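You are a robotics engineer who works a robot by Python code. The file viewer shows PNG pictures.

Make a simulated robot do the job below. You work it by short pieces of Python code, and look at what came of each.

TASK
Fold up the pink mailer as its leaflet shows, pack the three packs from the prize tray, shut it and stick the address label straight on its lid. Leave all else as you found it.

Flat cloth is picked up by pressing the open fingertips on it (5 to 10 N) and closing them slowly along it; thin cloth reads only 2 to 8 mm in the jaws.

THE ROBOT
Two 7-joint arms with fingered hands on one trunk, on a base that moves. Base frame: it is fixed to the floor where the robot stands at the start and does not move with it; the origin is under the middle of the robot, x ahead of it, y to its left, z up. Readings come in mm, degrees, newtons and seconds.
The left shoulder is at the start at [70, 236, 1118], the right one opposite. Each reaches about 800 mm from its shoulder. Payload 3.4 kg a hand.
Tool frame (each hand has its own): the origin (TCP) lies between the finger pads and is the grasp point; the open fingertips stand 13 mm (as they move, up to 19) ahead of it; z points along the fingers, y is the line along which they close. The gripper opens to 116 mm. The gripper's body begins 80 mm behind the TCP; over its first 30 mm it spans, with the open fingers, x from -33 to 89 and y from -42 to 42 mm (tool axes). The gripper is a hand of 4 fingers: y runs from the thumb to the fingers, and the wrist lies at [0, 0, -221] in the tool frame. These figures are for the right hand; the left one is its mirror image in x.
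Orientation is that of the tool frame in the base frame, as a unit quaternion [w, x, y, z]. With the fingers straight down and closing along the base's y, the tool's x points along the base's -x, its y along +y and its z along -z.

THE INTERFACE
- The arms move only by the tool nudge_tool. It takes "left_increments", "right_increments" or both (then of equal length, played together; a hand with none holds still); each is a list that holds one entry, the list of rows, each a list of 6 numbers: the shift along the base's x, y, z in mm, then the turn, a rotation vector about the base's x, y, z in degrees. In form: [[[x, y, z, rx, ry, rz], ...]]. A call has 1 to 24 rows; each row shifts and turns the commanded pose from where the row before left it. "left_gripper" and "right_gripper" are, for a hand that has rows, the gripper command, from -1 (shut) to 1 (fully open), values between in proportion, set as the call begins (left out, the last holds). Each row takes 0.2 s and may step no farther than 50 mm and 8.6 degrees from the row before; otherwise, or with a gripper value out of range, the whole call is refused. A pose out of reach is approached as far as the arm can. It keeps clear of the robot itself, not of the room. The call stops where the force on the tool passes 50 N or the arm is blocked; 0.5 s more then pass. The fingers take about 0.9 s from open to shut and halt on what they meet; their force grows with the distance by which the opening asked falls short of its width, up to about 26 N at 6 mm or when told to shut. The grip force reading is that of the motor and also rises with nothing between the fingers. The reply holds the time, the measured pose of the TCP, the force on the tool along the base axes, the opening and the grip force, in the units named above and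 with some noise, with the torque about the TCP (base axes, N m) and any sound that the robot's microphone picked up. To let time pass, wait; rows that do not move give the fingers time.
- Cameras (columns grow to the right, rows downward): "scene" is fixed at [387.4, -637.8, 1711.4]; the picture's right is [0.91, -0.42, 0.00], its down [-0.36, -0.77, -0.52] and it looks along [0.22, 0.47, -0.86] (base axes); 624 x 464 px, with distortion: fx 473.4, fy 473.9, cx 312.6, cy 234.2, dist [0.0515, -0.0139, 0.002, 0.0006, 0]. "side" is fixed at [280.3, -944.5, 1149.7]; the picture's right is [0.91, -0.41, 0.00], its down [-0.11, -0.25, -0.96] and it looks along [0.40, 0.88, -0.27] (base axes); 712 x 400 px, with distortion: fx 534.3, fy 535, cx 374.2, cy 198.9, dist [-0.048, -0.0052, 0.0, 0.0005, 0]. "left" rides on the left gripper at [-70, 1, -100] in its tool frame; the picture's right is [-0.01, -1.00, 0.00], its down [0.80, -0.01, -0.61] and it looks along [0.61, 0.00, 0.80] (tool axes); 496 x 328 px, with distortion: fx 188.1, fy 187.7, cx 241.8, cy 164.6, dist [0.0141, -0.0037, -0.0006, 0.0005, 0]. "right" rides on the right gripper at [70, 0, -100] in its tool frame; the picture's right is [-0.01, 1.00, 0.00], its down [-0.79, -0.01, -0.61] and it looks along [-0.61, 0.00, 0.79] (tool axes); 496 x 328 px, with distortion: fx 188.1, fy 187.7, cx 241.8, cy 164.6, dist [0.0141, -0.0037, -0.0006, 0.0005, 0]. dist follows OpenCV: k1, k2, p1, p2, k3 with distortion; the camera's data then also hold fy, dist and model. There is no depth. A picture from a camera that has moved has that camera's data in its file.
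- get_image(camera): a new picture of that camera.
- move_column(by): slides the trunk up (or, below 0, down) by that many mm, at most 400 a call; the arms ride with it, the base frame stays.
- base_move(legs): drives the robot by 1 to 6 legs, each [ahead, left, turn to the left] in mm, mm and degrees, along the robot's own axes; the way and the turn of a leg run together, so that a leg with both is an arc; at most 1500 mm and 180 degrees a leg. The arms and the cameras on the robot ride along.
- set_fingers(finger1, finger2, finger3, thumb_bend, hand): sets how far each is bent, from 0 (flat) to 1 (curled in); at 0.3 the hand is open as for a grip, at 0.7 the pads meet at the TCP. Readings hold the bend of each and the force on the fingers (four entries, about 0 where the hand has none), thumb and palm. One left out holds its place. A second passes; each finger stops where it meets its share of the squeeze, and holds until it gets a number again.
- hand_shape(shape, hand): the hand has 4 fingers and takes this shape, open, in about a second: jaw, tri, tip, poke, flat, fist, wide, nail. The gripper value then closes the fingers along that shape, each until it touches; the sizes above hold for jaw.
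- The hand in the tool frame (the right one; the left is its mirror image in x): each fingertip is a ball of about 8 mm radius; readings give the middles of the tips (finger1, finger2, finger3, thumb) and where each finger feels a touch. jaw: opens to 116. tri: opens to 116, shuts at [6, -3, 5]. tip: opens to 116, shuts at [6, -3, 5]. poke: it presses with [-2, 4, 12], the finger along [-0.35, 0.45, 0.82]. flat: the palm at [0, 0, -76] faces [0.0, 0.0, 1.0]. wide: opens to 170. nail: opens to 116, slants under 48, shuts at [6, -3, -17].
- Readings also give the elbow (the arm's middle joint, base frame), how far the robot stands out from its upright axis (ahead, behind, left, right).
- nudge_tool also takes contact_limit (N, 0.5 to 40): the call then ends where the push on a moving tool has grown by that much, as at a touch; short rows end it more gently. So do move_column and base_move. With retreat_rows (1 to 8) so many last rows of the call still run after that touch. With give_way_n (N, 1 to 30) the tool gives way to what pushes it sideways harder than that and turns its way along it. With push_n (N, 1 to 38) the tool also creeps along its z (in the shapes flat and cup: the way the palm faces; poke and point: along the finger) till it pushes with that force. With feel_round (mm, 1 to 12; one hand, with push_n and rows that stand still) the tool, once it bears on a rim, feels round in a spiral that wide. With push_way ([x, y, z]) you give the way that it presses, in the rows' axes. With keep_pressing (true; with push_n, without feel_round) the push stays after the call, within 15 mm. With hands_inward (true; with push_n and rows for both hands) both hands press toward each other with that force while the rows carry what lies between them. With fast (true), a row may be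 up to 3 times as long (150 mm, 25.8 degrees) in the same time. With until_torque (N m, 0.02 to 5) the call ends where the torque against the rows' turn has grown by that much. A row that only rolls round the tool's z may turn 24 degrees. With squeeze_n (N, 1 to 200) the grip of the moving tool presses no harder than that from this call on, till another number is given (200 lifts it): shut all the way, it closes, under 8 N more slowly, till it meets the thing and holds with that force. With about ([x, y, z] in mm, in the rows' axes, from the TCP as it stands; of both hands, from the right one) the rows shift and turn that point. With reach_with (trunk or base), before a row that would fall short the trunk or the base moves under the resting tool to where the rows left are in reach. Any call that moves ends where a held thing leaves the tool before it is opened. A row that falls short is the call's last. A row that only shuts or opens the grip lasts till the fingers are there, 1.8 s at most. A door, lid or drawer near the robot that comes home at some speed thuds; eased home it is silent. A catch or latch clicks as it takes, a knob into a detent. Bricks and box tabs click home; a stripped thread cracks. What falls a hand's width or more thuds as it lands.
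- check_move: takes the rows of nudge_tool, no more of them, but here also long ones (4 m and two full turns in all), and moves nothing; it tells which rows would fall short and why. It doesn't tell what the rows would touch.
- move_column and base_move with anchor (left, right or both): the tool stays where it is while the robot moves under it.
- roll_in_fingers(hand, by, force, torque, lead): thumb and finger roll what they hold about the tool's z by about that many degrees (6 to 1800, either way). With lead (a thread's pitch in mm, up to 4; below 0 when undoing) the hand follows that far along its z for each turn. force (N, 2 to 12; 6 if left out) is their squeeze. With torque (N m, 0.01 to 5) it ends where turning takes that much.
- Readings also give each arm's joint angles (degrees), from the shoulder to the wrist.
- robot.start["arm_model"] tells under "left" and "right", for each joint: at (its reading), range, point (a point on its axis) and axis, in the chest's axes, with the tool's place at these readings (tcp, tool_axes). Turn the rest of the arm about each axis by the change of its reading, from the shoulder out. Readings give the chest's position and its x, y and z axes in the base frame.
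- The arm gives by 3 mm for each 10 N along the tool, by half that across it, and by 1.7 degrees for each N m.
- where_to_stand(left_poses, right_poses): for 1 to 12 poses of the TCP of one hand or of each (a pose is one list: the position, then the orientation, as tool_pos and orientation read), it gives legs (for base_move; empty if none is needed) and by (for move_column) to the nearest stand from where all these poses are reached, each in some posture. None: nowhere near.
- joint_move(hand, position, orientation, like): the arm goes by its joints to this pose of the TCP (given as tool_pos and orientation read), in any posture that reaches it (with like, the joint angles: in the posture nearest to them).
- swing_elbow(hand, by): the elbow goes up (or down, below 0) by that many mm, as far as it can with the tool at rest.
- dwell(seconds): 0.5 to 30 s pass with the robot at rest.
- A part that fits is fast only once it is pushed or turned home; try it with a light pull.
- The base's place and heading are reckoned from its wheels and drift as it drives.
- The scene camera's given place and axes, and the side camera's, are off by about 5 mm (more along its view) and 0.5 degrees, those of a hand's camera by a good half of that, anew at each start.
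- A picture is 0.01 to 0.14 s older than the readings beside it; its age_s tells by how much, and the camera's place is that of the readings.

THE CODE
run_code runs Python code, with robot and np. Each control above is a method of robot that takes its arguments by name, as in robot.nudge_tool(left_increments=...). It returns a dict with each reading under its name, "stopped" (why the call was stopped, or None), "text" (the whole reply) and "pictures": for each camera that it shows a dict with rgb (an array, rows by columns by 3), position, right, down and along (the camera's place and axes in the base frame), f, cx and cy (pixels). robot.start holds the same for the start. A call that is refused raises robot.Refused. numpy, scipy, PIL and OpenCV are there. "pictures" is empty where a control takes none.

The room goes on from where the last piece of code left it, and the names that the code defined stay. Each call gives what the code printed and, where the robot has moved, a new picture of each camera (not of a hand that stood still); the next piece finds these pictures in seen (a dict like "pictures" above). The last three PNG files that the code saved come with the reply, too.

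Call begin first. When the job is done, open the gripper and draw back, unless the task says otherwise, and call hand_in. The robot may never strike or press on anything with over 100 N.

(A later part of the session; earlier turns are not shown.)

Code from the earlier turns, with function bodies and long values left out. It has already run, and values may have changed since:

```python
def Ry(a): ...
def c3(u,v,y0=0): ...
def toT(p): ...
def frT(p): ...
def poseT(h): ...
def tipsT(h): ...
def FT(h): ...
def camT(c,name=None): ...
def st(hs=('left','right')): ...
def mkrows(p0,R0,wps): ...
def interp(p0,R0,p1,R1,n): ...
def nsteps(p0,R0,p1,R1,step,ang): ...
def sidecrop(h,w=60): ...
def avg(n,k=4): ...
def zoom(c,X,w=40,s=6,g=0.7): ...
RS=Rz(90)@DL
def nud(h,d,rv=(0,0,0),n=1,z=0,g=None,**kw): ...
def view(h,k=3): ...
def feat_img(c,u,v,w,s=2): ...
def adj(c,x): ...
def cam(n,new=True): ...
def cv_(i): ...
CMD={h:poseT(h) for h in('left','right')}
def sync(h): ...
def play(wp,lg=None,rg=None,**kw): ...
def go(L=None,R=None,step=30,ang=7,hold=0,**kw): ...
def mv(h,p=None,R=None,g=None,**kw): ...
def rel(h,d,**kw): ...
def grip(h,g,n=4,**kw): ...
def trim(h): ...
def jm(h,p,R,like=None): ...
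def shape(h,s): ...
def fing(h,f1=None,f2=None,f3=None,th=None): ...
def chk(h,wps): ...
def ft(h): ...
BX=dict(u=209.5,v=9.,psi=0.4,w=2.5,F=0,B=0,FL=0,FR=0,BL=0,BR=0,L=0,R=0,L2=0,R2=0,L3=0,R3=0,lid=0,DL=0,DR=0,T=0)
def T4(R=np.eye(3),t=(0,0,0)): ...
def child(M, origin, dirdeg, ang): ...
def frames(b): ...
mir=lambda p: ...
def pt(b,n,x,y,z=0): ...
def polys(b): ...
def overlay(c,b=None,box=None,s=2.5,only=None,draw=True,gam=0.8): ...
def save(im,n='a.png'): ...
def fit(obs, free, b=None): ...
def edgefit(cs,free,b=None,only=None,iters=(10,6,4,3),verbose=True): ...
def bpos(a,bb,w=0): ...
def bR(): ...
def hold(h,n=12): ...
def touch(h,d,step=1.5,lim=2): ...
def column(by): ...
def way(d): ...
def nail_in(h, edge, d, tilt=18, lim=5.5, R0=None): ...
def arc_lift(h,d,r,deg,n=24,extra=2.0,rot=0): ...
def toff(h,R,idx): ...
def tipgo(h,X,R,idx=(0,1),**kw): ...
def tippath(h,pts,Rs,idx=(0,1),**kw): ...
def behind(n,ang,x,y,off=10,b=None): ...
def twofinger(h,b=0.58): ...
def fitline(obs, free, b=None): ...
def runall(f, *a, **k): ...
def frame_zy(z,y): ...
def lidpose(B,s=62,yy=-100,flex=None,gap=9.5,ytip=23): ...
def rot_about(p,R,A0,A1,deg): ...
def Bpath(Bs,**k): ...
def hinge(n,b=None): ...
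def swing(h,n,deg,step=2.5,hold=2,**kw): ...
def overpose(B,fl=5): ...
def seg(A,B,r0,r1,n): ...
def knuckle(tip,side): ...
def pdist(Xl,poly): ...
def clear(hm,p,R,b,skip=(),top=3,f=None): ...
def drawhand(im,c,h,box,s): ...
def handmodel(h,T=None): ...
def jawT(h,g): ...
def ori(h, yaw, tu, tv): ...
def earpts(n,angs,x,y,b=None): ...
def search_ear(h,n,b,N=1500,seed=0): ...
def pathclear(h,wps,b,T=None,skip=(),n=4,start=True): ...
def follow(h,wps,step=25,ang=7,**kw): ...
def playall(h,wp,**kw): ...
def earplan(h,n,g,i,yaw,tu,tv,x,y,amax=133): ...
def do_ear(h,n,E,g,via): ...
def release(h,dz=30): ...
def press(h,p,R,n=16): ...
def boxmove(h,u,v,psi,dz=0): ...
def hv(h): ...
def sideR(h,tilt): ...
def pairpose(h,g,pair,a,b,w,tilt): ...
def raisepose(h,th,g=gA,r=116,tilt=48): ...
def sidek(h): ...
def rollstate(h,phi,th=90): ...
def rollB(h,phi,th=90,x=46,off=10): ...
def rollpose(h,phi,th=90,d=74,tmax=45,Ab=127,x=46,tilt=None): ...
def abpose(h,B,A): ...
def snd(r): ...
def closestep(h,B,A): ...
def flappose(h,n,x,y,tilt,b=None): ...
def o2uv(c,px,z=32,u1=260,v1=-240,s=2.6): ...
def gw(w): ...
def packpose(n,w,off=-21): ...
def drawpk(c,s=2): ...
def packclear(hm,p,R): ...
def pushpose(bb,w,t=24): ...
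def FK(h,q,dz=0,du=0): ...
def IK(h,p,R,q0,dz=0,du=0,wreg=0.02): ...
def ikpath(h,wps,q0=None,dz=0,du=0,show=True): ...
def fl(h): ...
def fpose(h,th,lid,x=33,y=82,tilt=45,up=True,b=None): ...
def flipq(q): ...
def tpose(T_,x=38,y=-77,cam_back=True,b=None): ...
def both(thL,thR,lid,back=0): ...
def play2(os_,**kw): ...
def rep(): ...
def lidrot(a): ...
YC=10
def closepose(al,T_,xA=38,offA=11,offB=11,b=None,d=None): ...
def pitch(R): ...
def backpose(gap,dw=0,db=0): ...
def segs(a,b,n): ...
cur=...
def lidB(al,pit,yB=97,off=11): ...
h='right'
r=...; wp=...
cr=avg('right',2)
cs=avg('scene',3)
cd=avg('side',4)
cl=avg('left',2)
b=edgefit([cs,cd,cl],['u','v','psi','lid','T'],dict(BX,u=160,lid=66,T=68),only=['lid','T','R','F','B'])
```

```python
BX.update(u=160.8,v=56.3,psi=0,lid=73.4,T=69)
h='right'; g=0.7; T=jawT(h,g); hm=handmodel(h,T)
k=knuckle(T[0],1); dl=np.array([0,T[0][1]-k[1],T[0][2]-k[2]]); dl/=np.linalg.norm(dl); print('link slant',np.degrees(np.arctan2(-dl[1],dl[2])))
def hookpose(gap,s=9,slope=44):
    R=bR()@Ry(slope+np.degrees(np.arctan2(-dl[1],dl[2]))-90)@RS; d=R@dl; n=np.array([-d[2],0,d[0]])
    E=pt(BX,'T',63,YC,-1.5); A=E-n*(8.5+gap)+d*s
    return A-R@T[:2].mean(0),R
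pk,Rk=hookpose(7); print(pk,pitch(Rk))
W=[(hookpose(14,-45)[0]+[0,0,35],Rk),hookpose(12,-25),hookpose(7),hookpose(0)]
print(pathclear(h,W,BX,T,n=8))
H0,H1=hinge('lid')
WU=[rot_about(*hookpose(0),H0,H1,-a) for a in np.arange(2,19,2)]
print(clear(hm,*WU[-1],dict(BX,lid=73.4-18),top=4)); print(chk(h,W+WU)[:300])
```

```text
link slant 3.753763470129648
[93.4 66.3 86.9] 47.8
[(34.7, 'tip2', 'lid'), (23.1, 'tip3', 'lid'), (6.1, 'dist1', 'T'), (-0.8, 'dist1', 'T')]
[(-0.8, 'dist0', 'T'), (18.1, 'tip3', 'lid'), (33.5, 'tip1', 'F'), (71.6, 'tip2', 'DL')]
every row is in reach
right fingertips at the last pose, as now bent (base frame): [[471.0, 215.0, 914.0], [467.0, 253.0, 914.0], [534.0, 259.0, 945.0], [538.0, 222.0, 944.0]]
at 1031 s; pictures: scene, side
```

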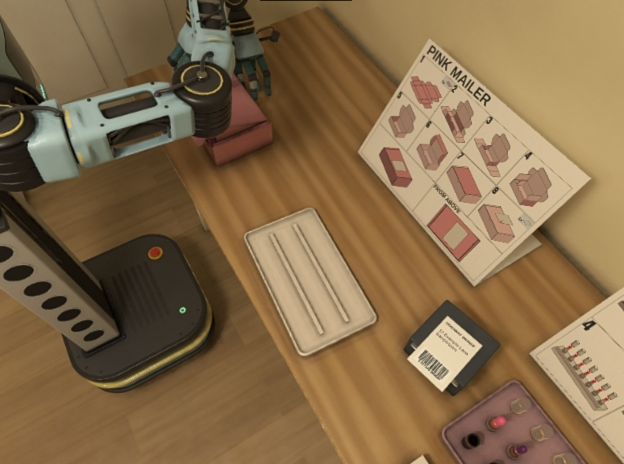

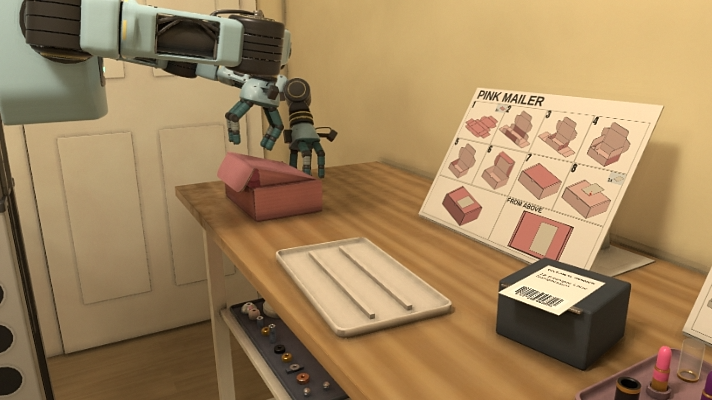

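```python
h='right'
p,R=CMD[h]; runall(mv,h,p+[-15,0,12],R,g=0.7,step=10,hold=2)
runall(mv,h,np.array([75,66,160.]),Ry(-20)@RS,step=15); follow(h,W[:2],step=10); trim(h); mv(h,*W[2],step=5,hold=2); ft(h)
save(overlay(avg('right',2),s=2),'a.png'); save(overlay(avg('side',3),box=(180,100,340,240),s=6,draw=False),'c.png')
```

```text
trim right [-0.3  0.8  1.7] [ 0.3 -0.3 -0.1]
right p [95.5 64.9 85.7] F [-0.6  0.3 -0.2] ff [0.0, 0.0, 0.0, 0.0, 0.0, 0.0] tips [[56.5, 45.2, 43.7], [56.4, 82.7, 44.2], [140.7, 83.9, 119.9], [141.9, 47.3, 120.5]]
at 1039 s; pictures: scene, right, side, a.png, c.png
```

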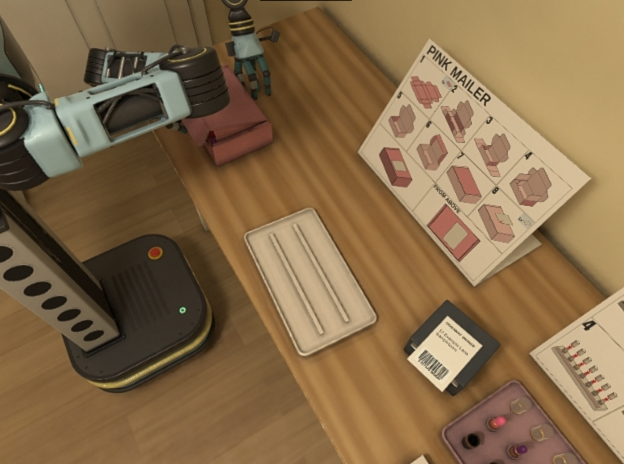

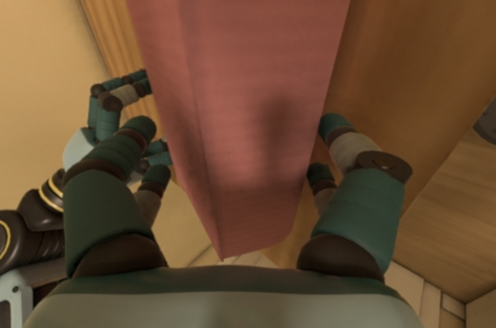

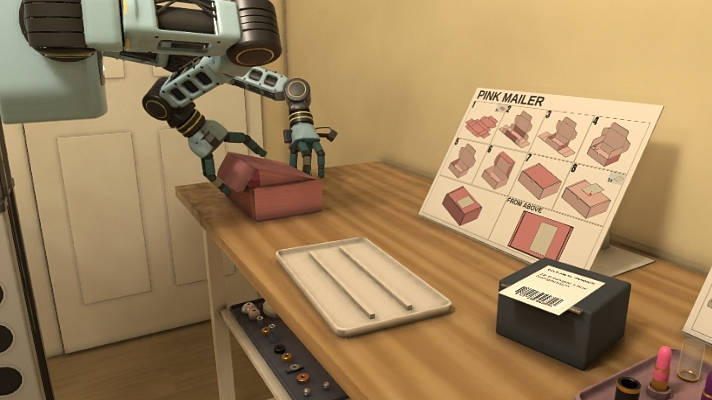

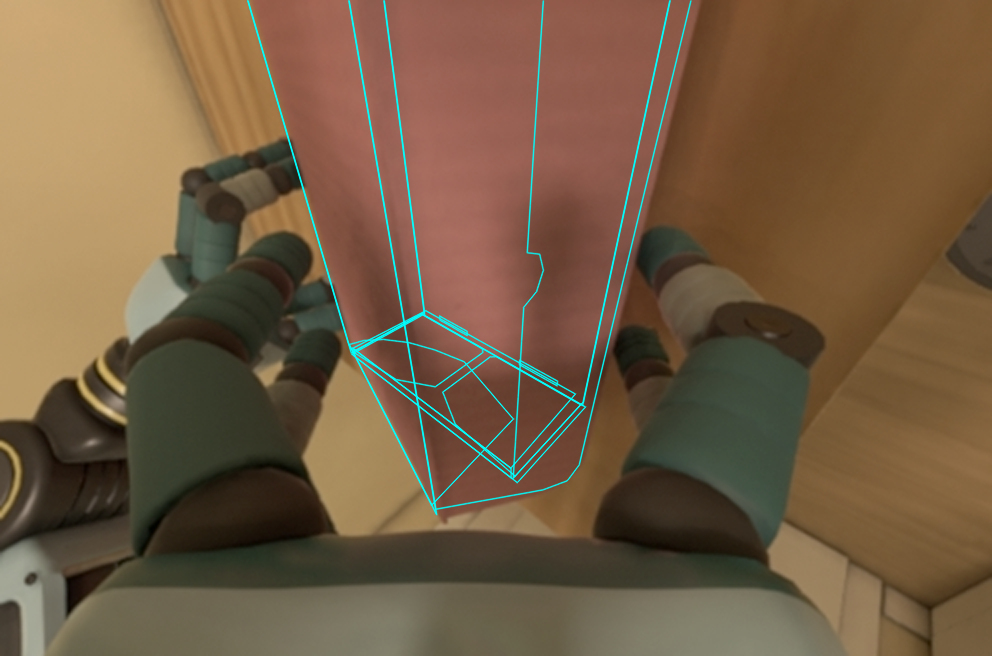

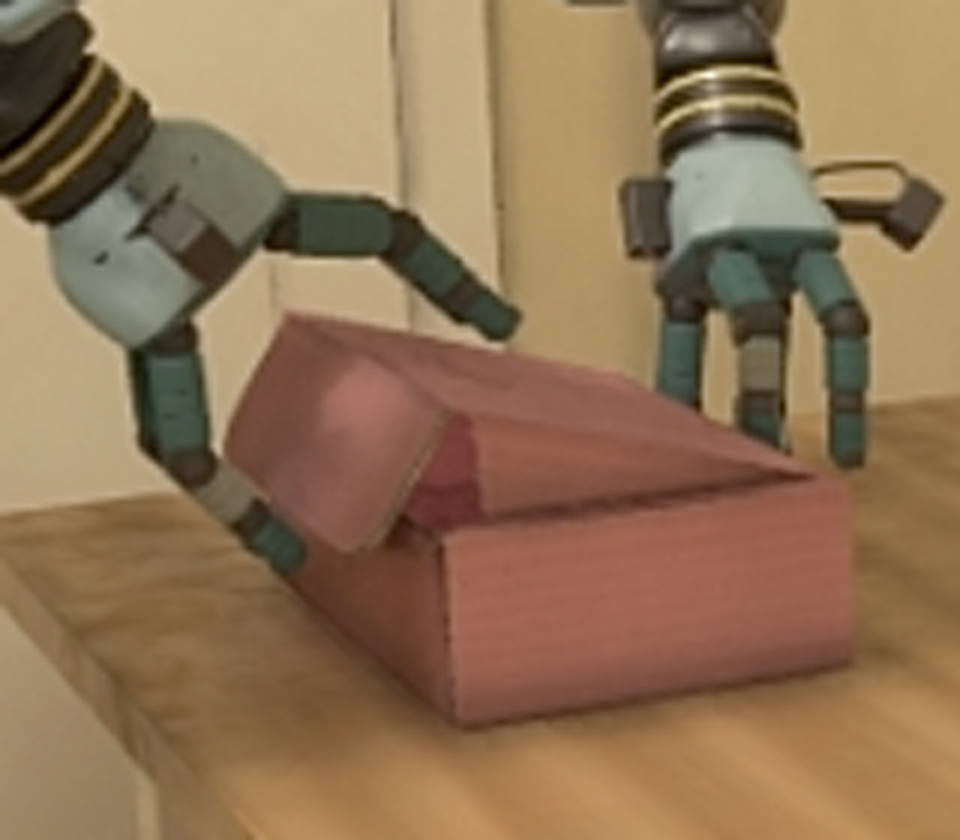

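```python
h='right'; P0=hookpose(1,13)
mv(h,*hookpose(6,13),step=3); mv(h,*P0,step=2,hold=1); rep()
WU=[rot_about(*P0,H0,H1,-a) for a in np.arange(1.5,19.6,1.5)]
r=playall(h,WU[:6]+[WU[5]]); rep(); r=playall(h,WU[6:]+[WU[-1]]*2); rep()
save(overlay(avg('side',3),box=(180,100,340,240),s=6,draw=False),'a.png')
p,R=CMD[h]; d=R@dl; n=np.array([-d[2],0,d[0]])
runall(mv,h,p-n*12,R,step=3,hold=1); runall(mv,h,p-n*12-d*40,R,step=8,hold=2); rep()
cr=avg('right',2); cs=avg('scene',3); cd=avg('side',4); cl=avg('left',2)
b=edgefit([cs,cd,cl,cr],['u','v','psi','lid','T'],dict(BX,lid=57,T=69),only=['lid','T','R','F','B'])
save(overlay(cr,b,s=2),'b.png'); save(overlay(cd,b,box=(200,100,360,240),s=6),'c.png')
```

```text
left F [ 0.3 -0.4  0.5] M [ 0. -0.  0.] ff [0.1, 0.0, 0.0, 0.1, 0.1, 0.0] err [-0.1 -0.6  0.1]
  right F [-0.  -0.2 -0.3] M [-0.  0. -0.] ff [0.1, 0.1, 0.0, 0.0, 0.0, 0.0] err [ 1.9 -0.  -0.3]
  left F [0.8 0.1 0.1] M [0. 0. 0.] ff [0.1, 0.0, 0.0, 0.0, 0.0, 0.0] err [-0.1 -0.6  0. ]
  right F [ 0.2  0.5 -0.8] M [0. 0. 0.] ff [0.3, 0.2, 0.0, 0.0, 0.0, 0.1] err [ 0.8  1.  -1.3]
  left F [ 0.6 -0.1 -0.4] M [ 0. -0. -0.] ff [0.0, 0.0, 0.0, 0.0, 0.1, 0.0] err [-0.1 -0.7  0.1]
  right F [-1.7 -0.  -0.9] M [-0. -0. -0.] ff [0.3, 0.4, 0.1, 0.0, 0.0, 0.1] err [ 1.5 -1.4 -0.1]
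  left F [ 0.1 -0.   0.5] M [0. 0. 0.] ff [0.0, 0.0, 0.0, 0.1, 0.0, 0.1] err [-0.1 -0.7  0. ]
  right F [-0.  -0.2 -0.8] M [0. 0. 0.] ff [0.0, 0.0, 0.1, 0.0, 0.0, 0.0] err [ 0.4 -2.9 -0.5]
edgefit 418 {'u': 161.2, 'v': 55.8, 'psi': 0.3, 'lid': 54.0, 'T': 68.6} med 0.4
at 1048 s; pictures: scene, right, side, a.png, b.png, c.png
```

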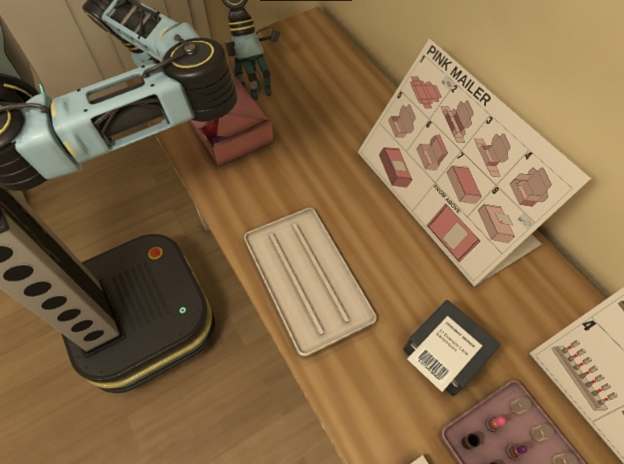

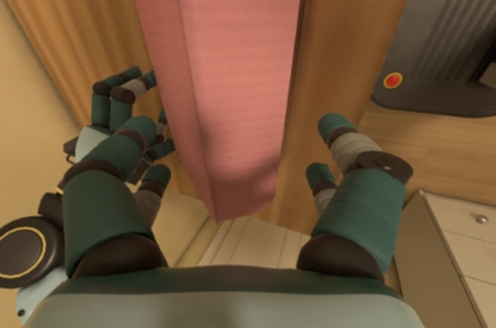

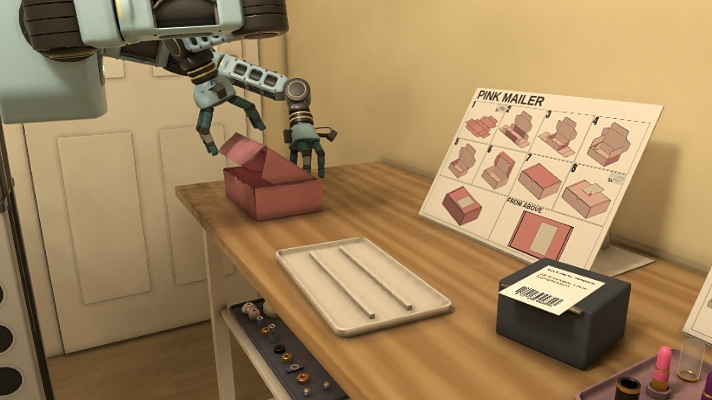

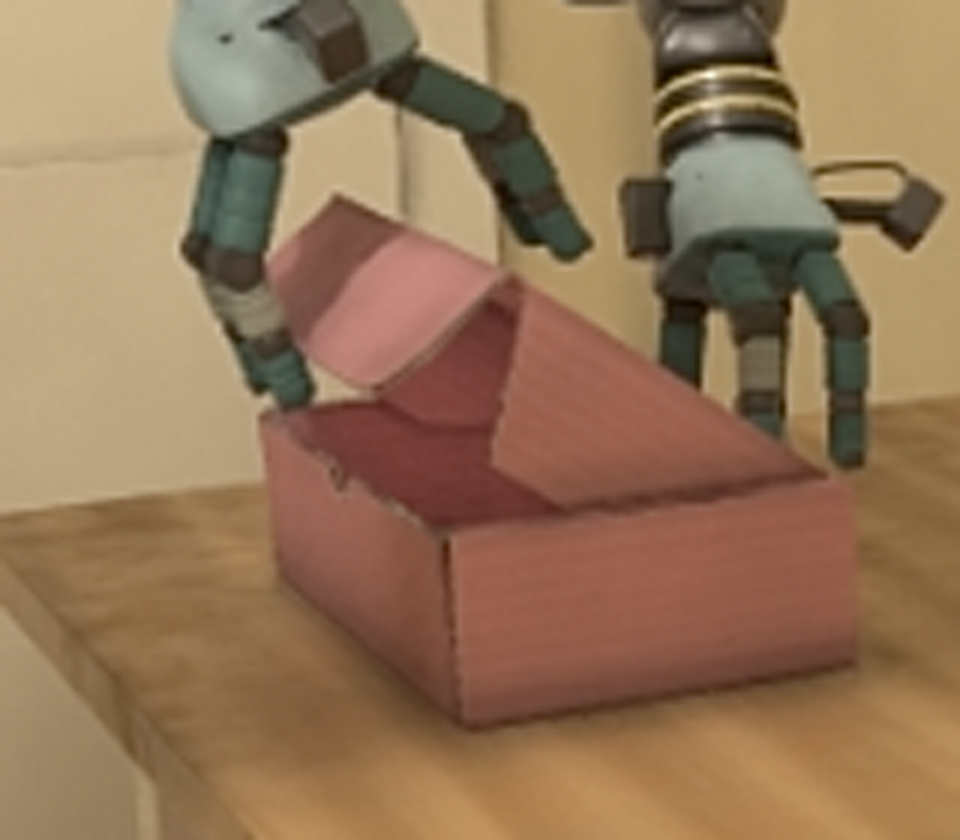

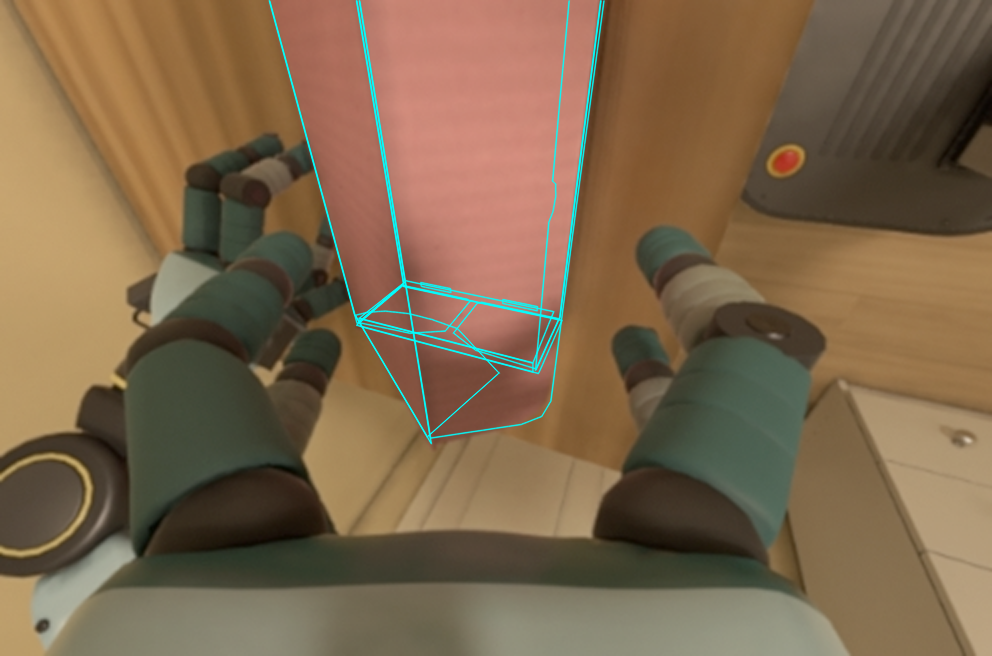

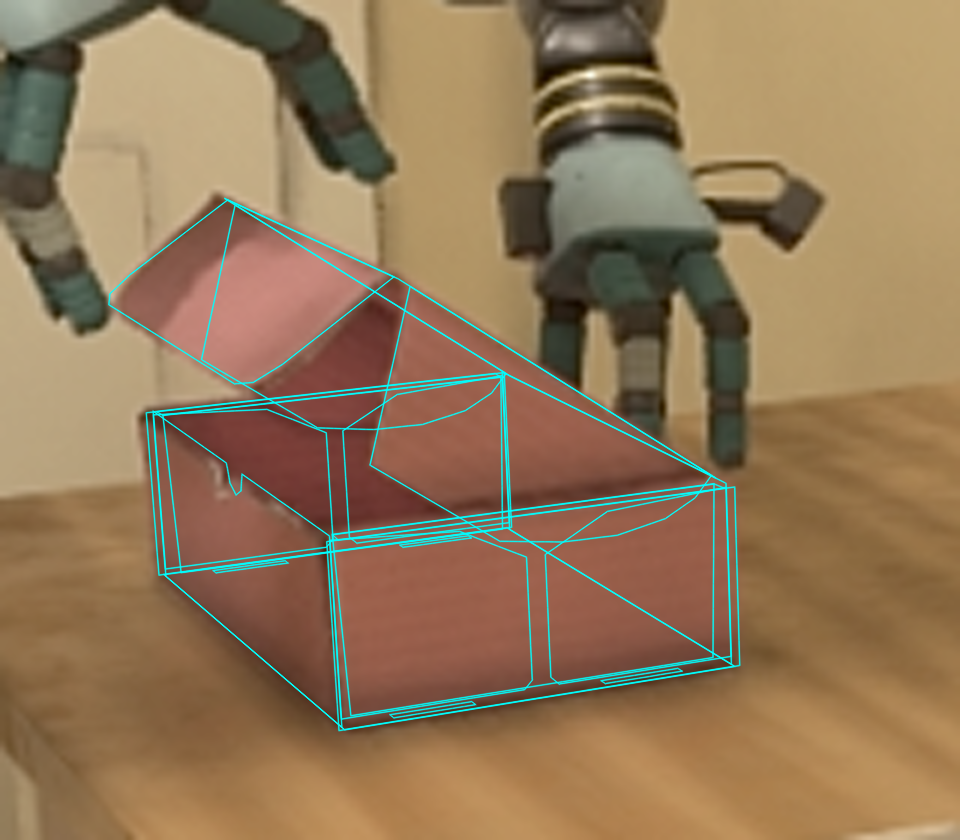

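```python
BX.update(u=161.4,v=56.0,psi=0.1,lid=54,T=68.6)
rel('left',[-2.6,0,0],step=1.5,hold=1); ft('left')
h='right'; trim(h)
def cp(al,T_): return closepose(al,T_,xA=30,offB=10)
p,R=cp(36,66); print(p,pitch(R))
runall(mv,h,p+[-20,0,45],R,g=0,step=10,hold=2); runall(mv,h,p+[-3,0,10],R,step=8,hold=1); mv(h,p,R,step=3,hold=1); rep()
cur=(36,66)
for nxt in ((35.5,84),(33.5,98),(30,108)):
    wp=[cp(*s) for s in segs(cur,nxt,6)]; r=playall(h,wp+[wp[-1]]*2); cur=nxt; print(nxt,r['stopped']); rep()
    if np.linalg.norm(FT(h))>12: break
save(overlay(avg('right',2),s=2,draw=False),'a.png'); save(overlay(avg('side',3),box=(200,100,360,240),s=6,draw=False),'c.png')
```

```text
left p [262.2  82.3  42.6] F [ 0.5  1.2 -0.1] ff [0.0, 0.1, 0.0, 0.0, 0.0, 0.0] tips [[279.8, 110.9, 18.7], [242.9, 113.6, 22.4], [242.4, 47.2, 58.8], [279.4, 48.0, 55.8]]
trim right [ 0.6 -2.9 -0.6] [-0.2 -0.   0.2]
[125.8  65.9 147.3] 99.6
  left F [-0.1 -0.6 -0.6] M [ 0. -0. -0.] ff [0.0, 0.0, 0.0, 0.0, 0.0, 0.0] err [-0.9 -0.8  0.9]
  right F [0.  0.2 0.1] M [ 0.  -0.1  0. ] ff [0.0, 0.0, 0.0, 0.1, 0.0, 0.2] err [-0.3  0.4  1.1]
(35.5, 84) None
  left F [-0.1 -0.1 -0.2] M [ 0. -0.  0.] ff [0.0, 0.2, 0.2, 0.1, 0.0, 0.0] err [-1.  -0.7  1. ]
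  right F [-0.8  0.2 -0.2] M [-0.  0.  0.] ff [0.5, 1.0, 0.0, 0.1, 0.1, 0.0] err [ 0.8  0.9 -1. ]
(33.5, 98) None
  left F [ 1.8  0.  -0.7] M [-0. -0.  0.] ff [0.0, 0.7, 0.7, 0.2, 0.0, 0.0] err [-1.  -0.8  1.1]
  right F [-2.2 -0.3  1.5] M [-0.   0.1  0. ] ff [1.2, 2.0, 0.0, 0.0, 0.0, 0.0] err [-0.8  1.5 -1.4]
(30, 108) None
  left F [2.6 0.1 0.2] M [-0.1  0.   0. ] ff [0.0, 1.5, 1.4, 0.1, 0.1, 0.0] err [-0.7 -0.9  1.4]
  right F [-4.  -1.3  3.1] M [-0.   0.1 -0. ] ff [1.7, 3.0, 0.1, 0.1, 0.0, 0.0] err [-0.2  2.3  1.5]
at 1059 s; pictures: scene, right, side, a.png, c.png
```

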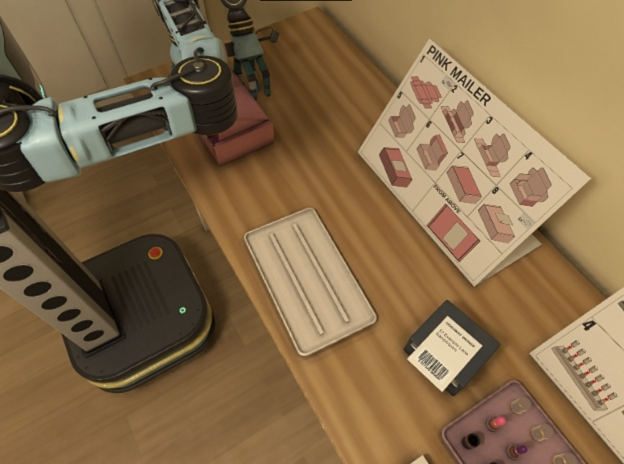

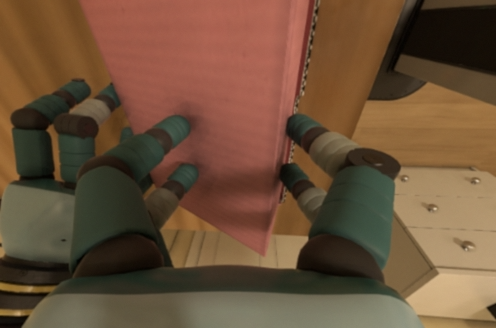

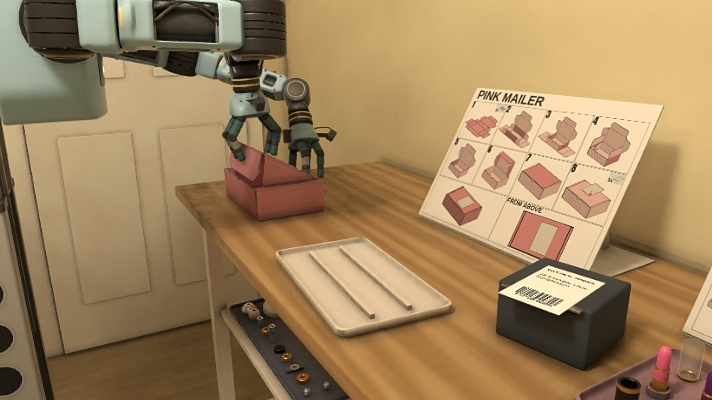

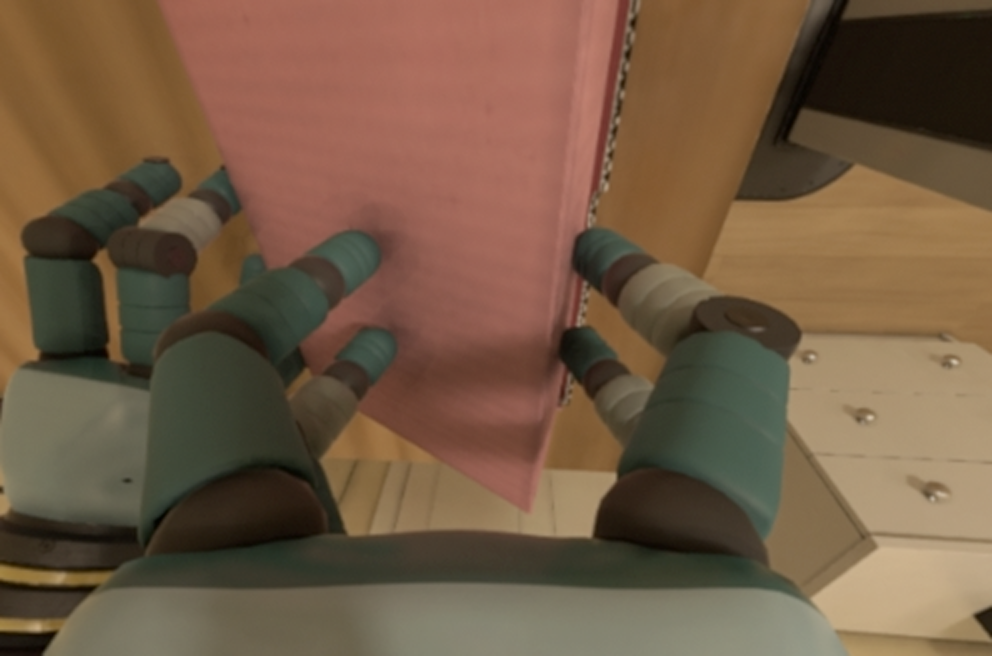

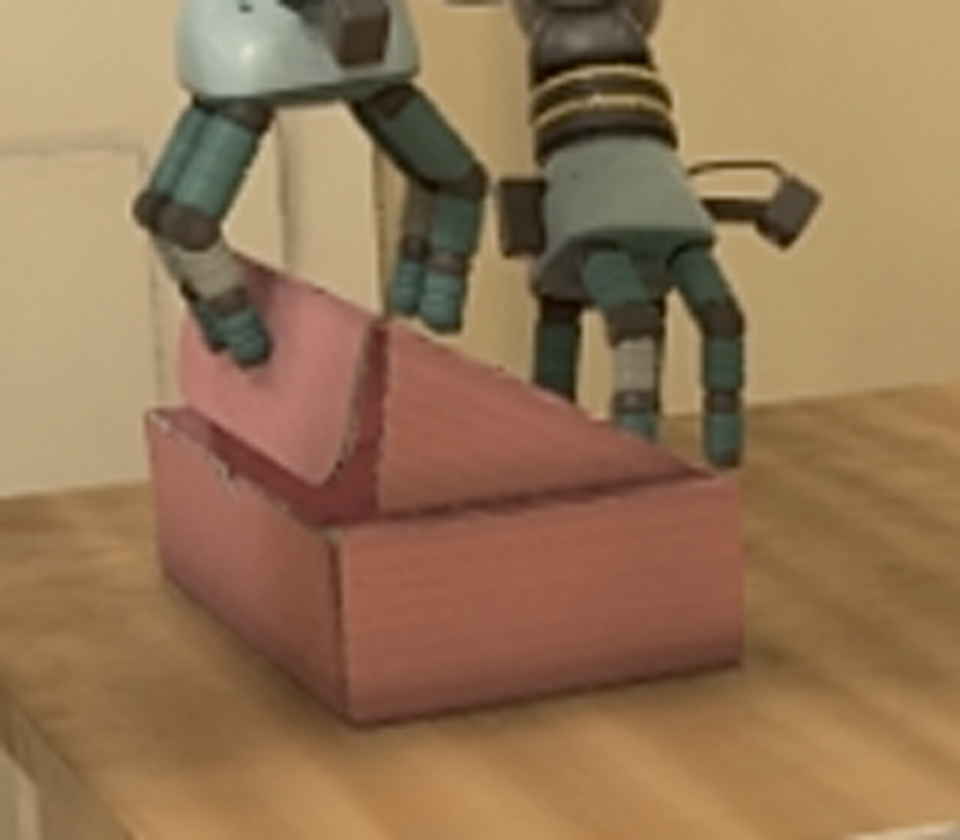

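```python
h='right'
for nxt in ((28.5,111),(23,111),(17.5,108)):
    wp=[cp(*s) for s in segs(cur,nxt,5)]; r=playall(h,wp+[wp[-1]]*2); cur=nxt; print(nxt,r['stopped']); rep()
    if np.linalg.norm(FT(h))>10: break
ft(h)
save(overlay(avg('right',2),s=2,draw=False),'a.png'); save(overlay(avg('side',3),box=(200,100,360,240),s=6,draw=False),'c.png')
```

```text
(28.5, 111) None
  left F [3.5 0.4 0.1] M [ 0. -0. -0.] ff [0.1, 1.6, 1.8, 0.1, 0.0, 0.0] err [-0.5 -0.5  1.5]
  right F [-4.4 -0.3  1.4] M [0.  0.1 0. ] ff [2.1, 2.9, 0.0, 0.0, 0.0, 0.0] err [-0.2  1.1 -0. ]
(23, 111) None
  left F [ 4.7 -0.1  1. ] M [ 0. -0.  0.] ff [0.0, 1.7, 1.8, 0.1, 0.1, 0.0] err [-0.3 -0.6  1.2]
  right F [-4.1  0.8  0.6] M [0.  0.1 0. ] ff [1.3, 3.0, 0.1, 0.0, 0.0, 0.0] err [-1.4  0.3 -0.1]
(17.5, 108) None
  left F [3.9 0.6 0. ] M [0.1 0.  0. ] ff [0.0, 1.5, 1.7, 0.0, 0.1, 0.1] err [-0.3 -0.5  1.3]
  right F [-1.9 -0.4  0.7] M [ 0.   0.1 -0. ] ff [0.9, 2.2, 0.0, 0.0, 0.0, 0.1] err [-0.7  0.7 -0.3]
right p [121.9  66.6  98.4] F [-1.9 -0.4  0.7] ff [0.9, 2.2, 0.0, 0.0, 0.0, 0.1] tips [[88.2, 47.6, 82.4], [88.8, 85.3, 83.4], [158.5, 86.0, 104.2], [157.8, 48.9, 104.3]]
at 1065 s; pictures: scene, right, side, a.png, c.png
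```

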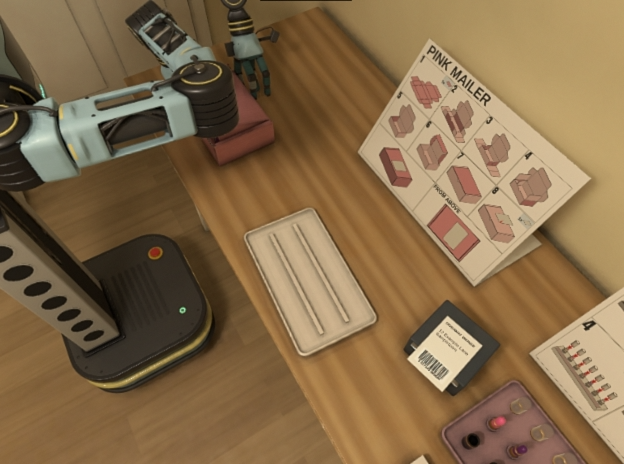

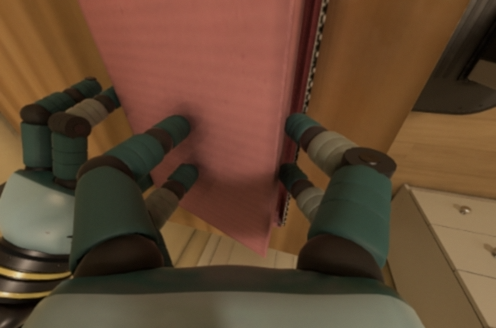

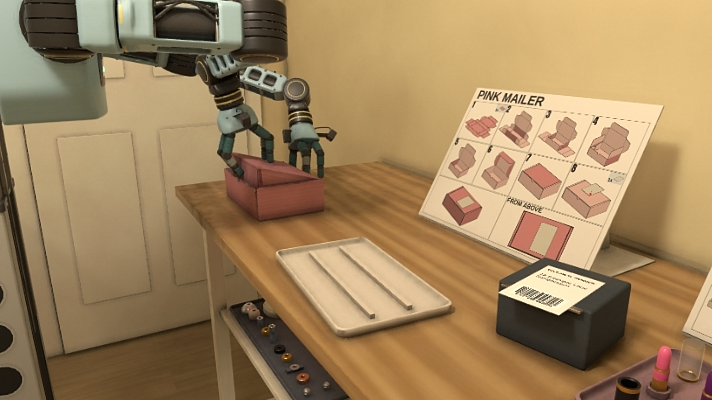

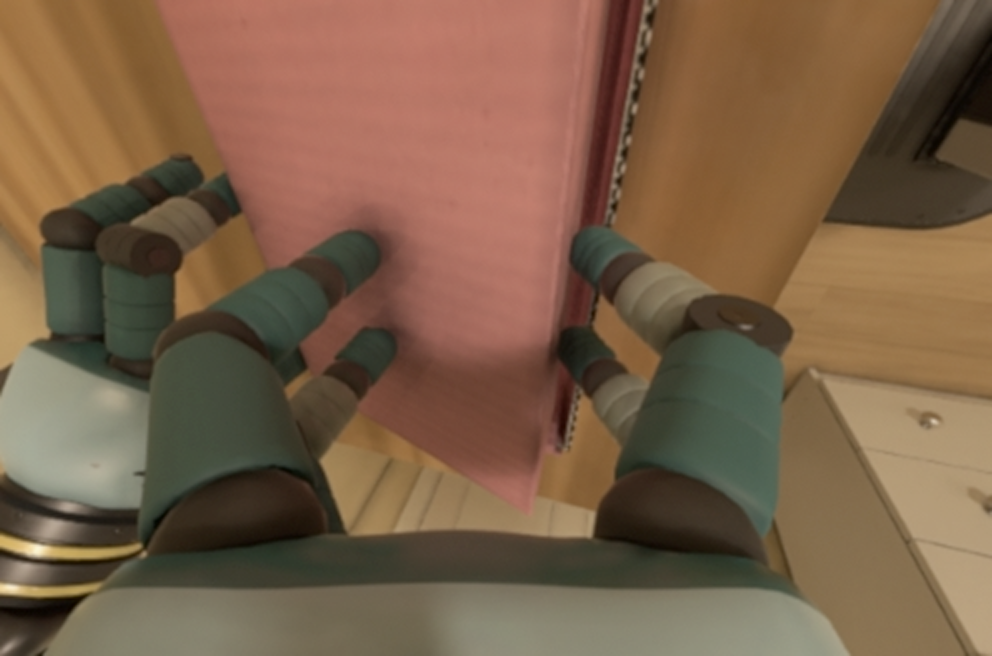

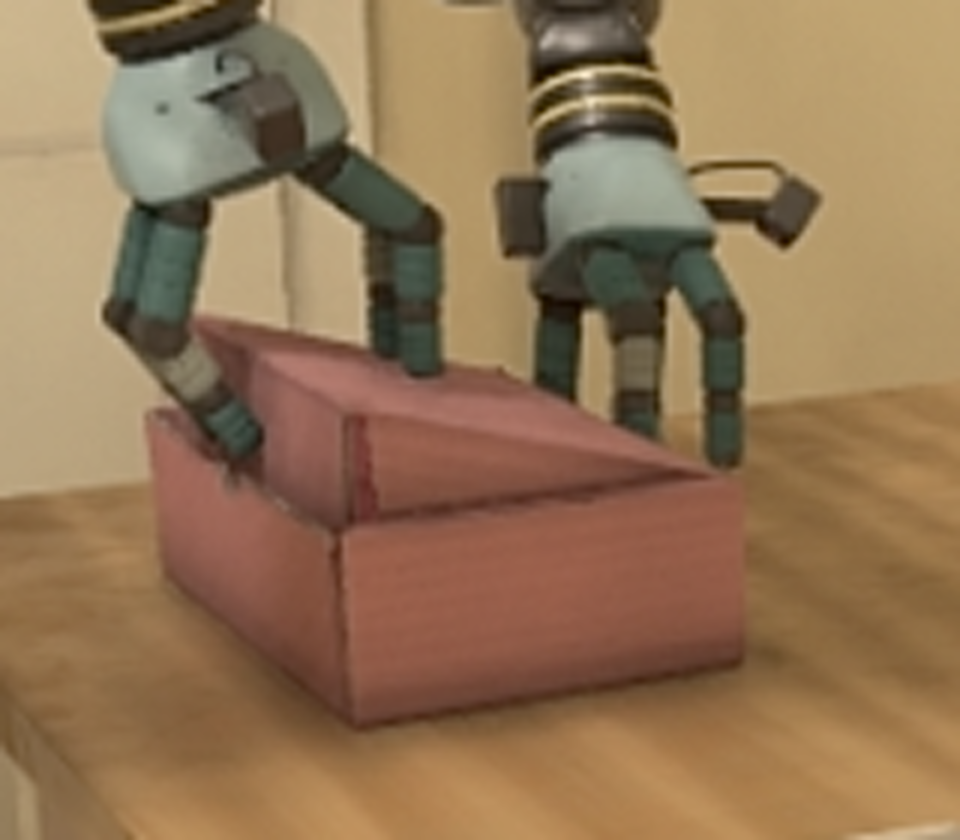

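```python
h='right'; p,R=CMD[h]; Bn=p+R@jawT(h,0)[2:].mean(0); M=frames(dict(BX,lid=72.5))['lid']; q=(Bn-M[:3,3])@M[:3,:3]; print(q,pitch(R))
y0=q[0]; p0=pitch(R); print(lidB(17.5,p0,y0,10)[0]-p)
wp=[lidB(17.5-5*t,p0+(93-p0)*t**0.8,y0+6*t,10) for t in np.linspace(0,1,11)[1:]]
print([round(clear(handmodel(h),*w,BX,skip=[(l,n) for l in ('tip','dist') for n in ('lid','T','DL','DR')],top=1)[0][0],1) for w in wp])
r=playall(h,wp+[wp[-1]]*2); print(r['stopped']); rep(); ft(h)
save(overlay(avg('right',2),s=2,draw=False),'a.png'); save(overlay(avg('side',3),box=(200,100,360,240),s=6,draw=False),'c.png')
```

```text
[ 82.2  10.  -10. ] 73.0
[-0. -0.  0.]
[1.8, 4.5, 7.0, 9.2, 11.2, 13.0, 14.7, 14.8, 14.3, 13.7]
None
  left F [-0.6  0.1  0.5] M [ 0. -0. -0.] ff [0.1, 0.0, 0.0, 0.0, 0.1, 0.1] err [-0.9 -0.7  1. ]
  right F [0.4 0.3 2.6] M [-0.  -0.2  0. ] ff [0.0, 0.0, 0.8, 0.0, 2.6, 0.1] err [-0.8  0.5  1.8]
right p [113.4  66.4 108.1] F [0.4 0.3 2.6] ff [0.0, 0.0, 0.8, 0.0, 2.6, 0.1] tips [[76.7, 47.2, 105.6], [76.7, 85.0, 104.9], [149.9, 86.2, 101.9], [151.8, 47.5, 101.3]]
at 1068 s; pictures: scene, right, side, a.png, c.png
```

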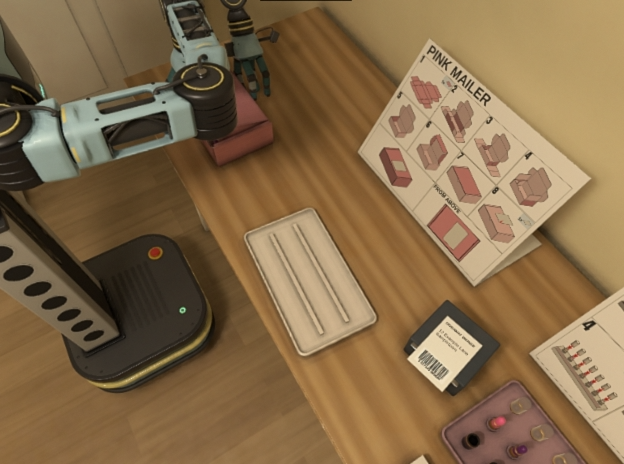

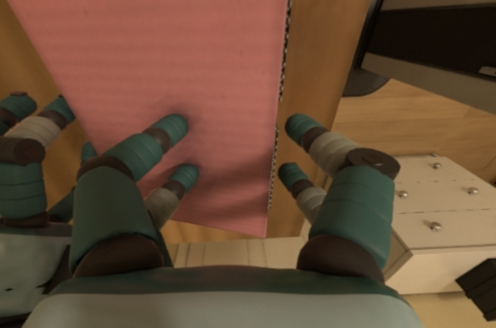

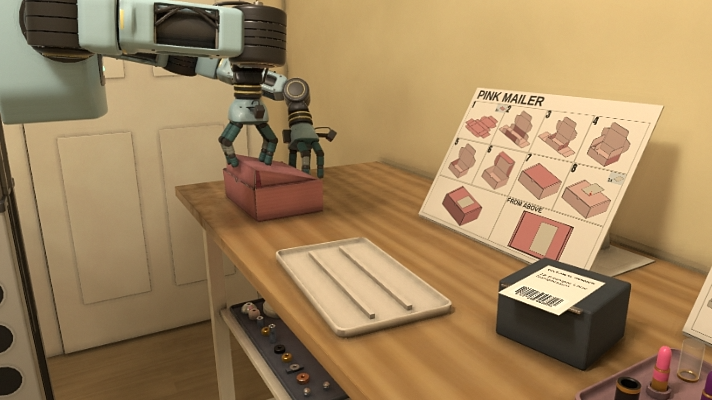

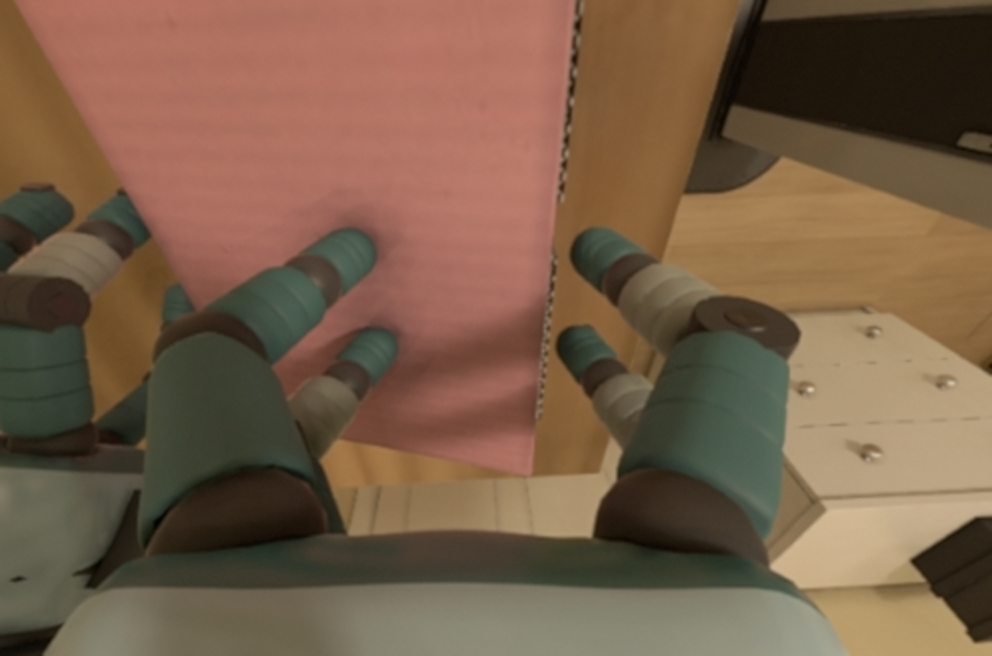

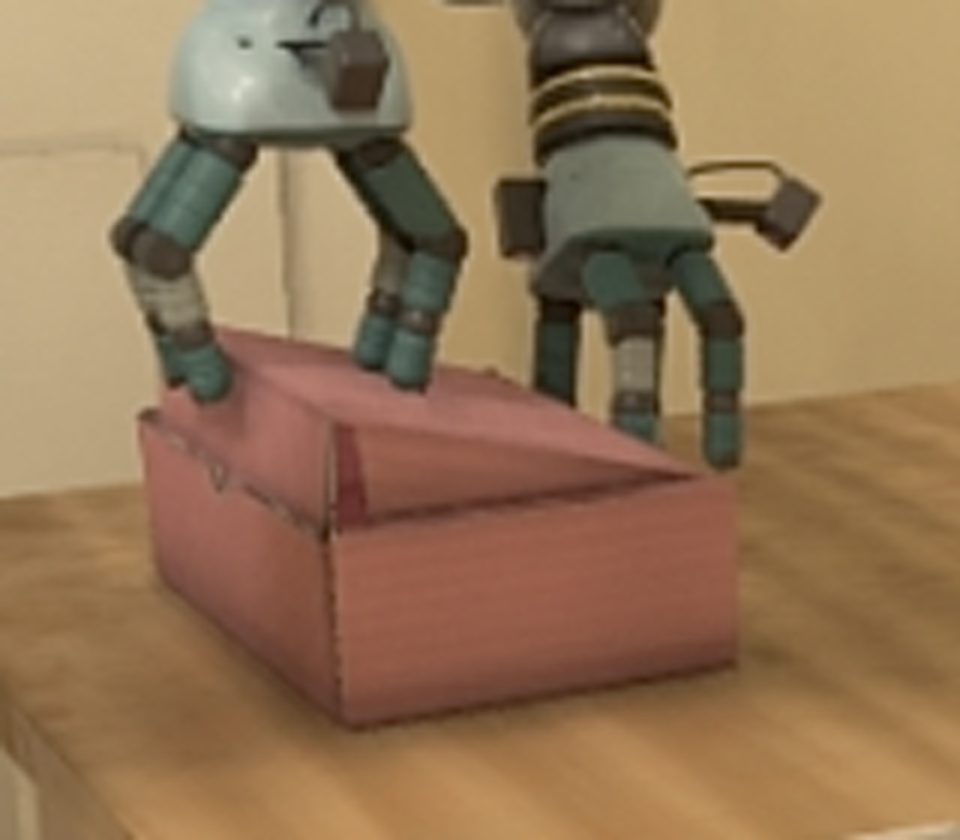

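```python
h='right'; al=12.5; yB=y0+6
for a1 in (9,6,3,1,-0.5,-1.5):
    y1=yB+(al-a1)*1.8
    wp=[lidB(al+(a1-al)*t,93,yB+(y1-yB)*t,10) for t in np.linspace(0,1,4)[1:]]
    r=playall(h,wp+[wp[-1]]*2); al,yB=a1,y1; print(a1,r['stopped'],snd(r)); ft(h)
    if FT(h)[2]>9: break
save(overlay(avg('right',2),s=2,draw=False),'a.png'); save(overlay(avg('side',3),box=(200,100,360,240),s=6,draw=False),'c.png')
```

```text
9 None []
right p [107.5  67.1 104.5] F [ 0.4 -0.   3.7] ff [0.0, 0.0, 1.4, 0.0, 2.0, 0.0] tips [[70.8, 47.9, 102.0], [70.9, 85.7, 101.2], [143.3, 86.6, 97.9], [143.7, 48.1, 99.7]]
6 None []
right p [100.1  67.5  98.2] F [ 0.3 -0.   2.3] ff [0.0, 0.0, 2.0, 0.0, 0.7, 0.0] tips [[63.4, 48.3, 95.8], [63.5, 86.1, 95.0], [136.2, 86.8, 91.9], [136.3, 48.5, 93.4]]
3 None []
right p [92.8 65.7 93.4] F [0.2 0.1 1.7] ff [0.0, 0.0, 0.0, 0.1, 2.1, 0.0] tips [[56.1, 46.5, 90.9], [56.2, 84.3, 90.1], [129.6, 84.9, 87.2], [131.2, 46.8, 86.8]]
1 None []
right p [88.9 68.  91.3] F [-0.2  0.5  1.1] ff [0.1, 0.1, 1.8, 0.1, 0.1, 0.0] tips [[52.2, 48.8, 88.8], [52.3, 86.6, 88.0], [128.1, 86.7, 84.8], [126.1, 49.2, 85.6]]
-0.5 None []
right p [85.9 66.3 87.8] F [1. 1. 2.] ff [0.0, 0.1, 1.7, 0.0, 0.0, 0.0] tips [[49.2, 47.1, 85.3], [49.3, 84.9, 84.5], [121.3, 85.5, 80.8], [123.1, 47.5, 82.1]]
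-1.5 None []
right p [84.4 67.  85.5] F [ 0.2 -0.3  3.3] ff [0.0, 0.0, 0.1, 0.1, 2.4, 0.0] tips [[47.7, 47.8, 83.0], [47.8, 85.6, 82.2], [120.4, 85.7, 80.2], [122.0, 47.9, 78.7]]
at 1076 s; pictures: scene, right, side, a.png, c.png
```

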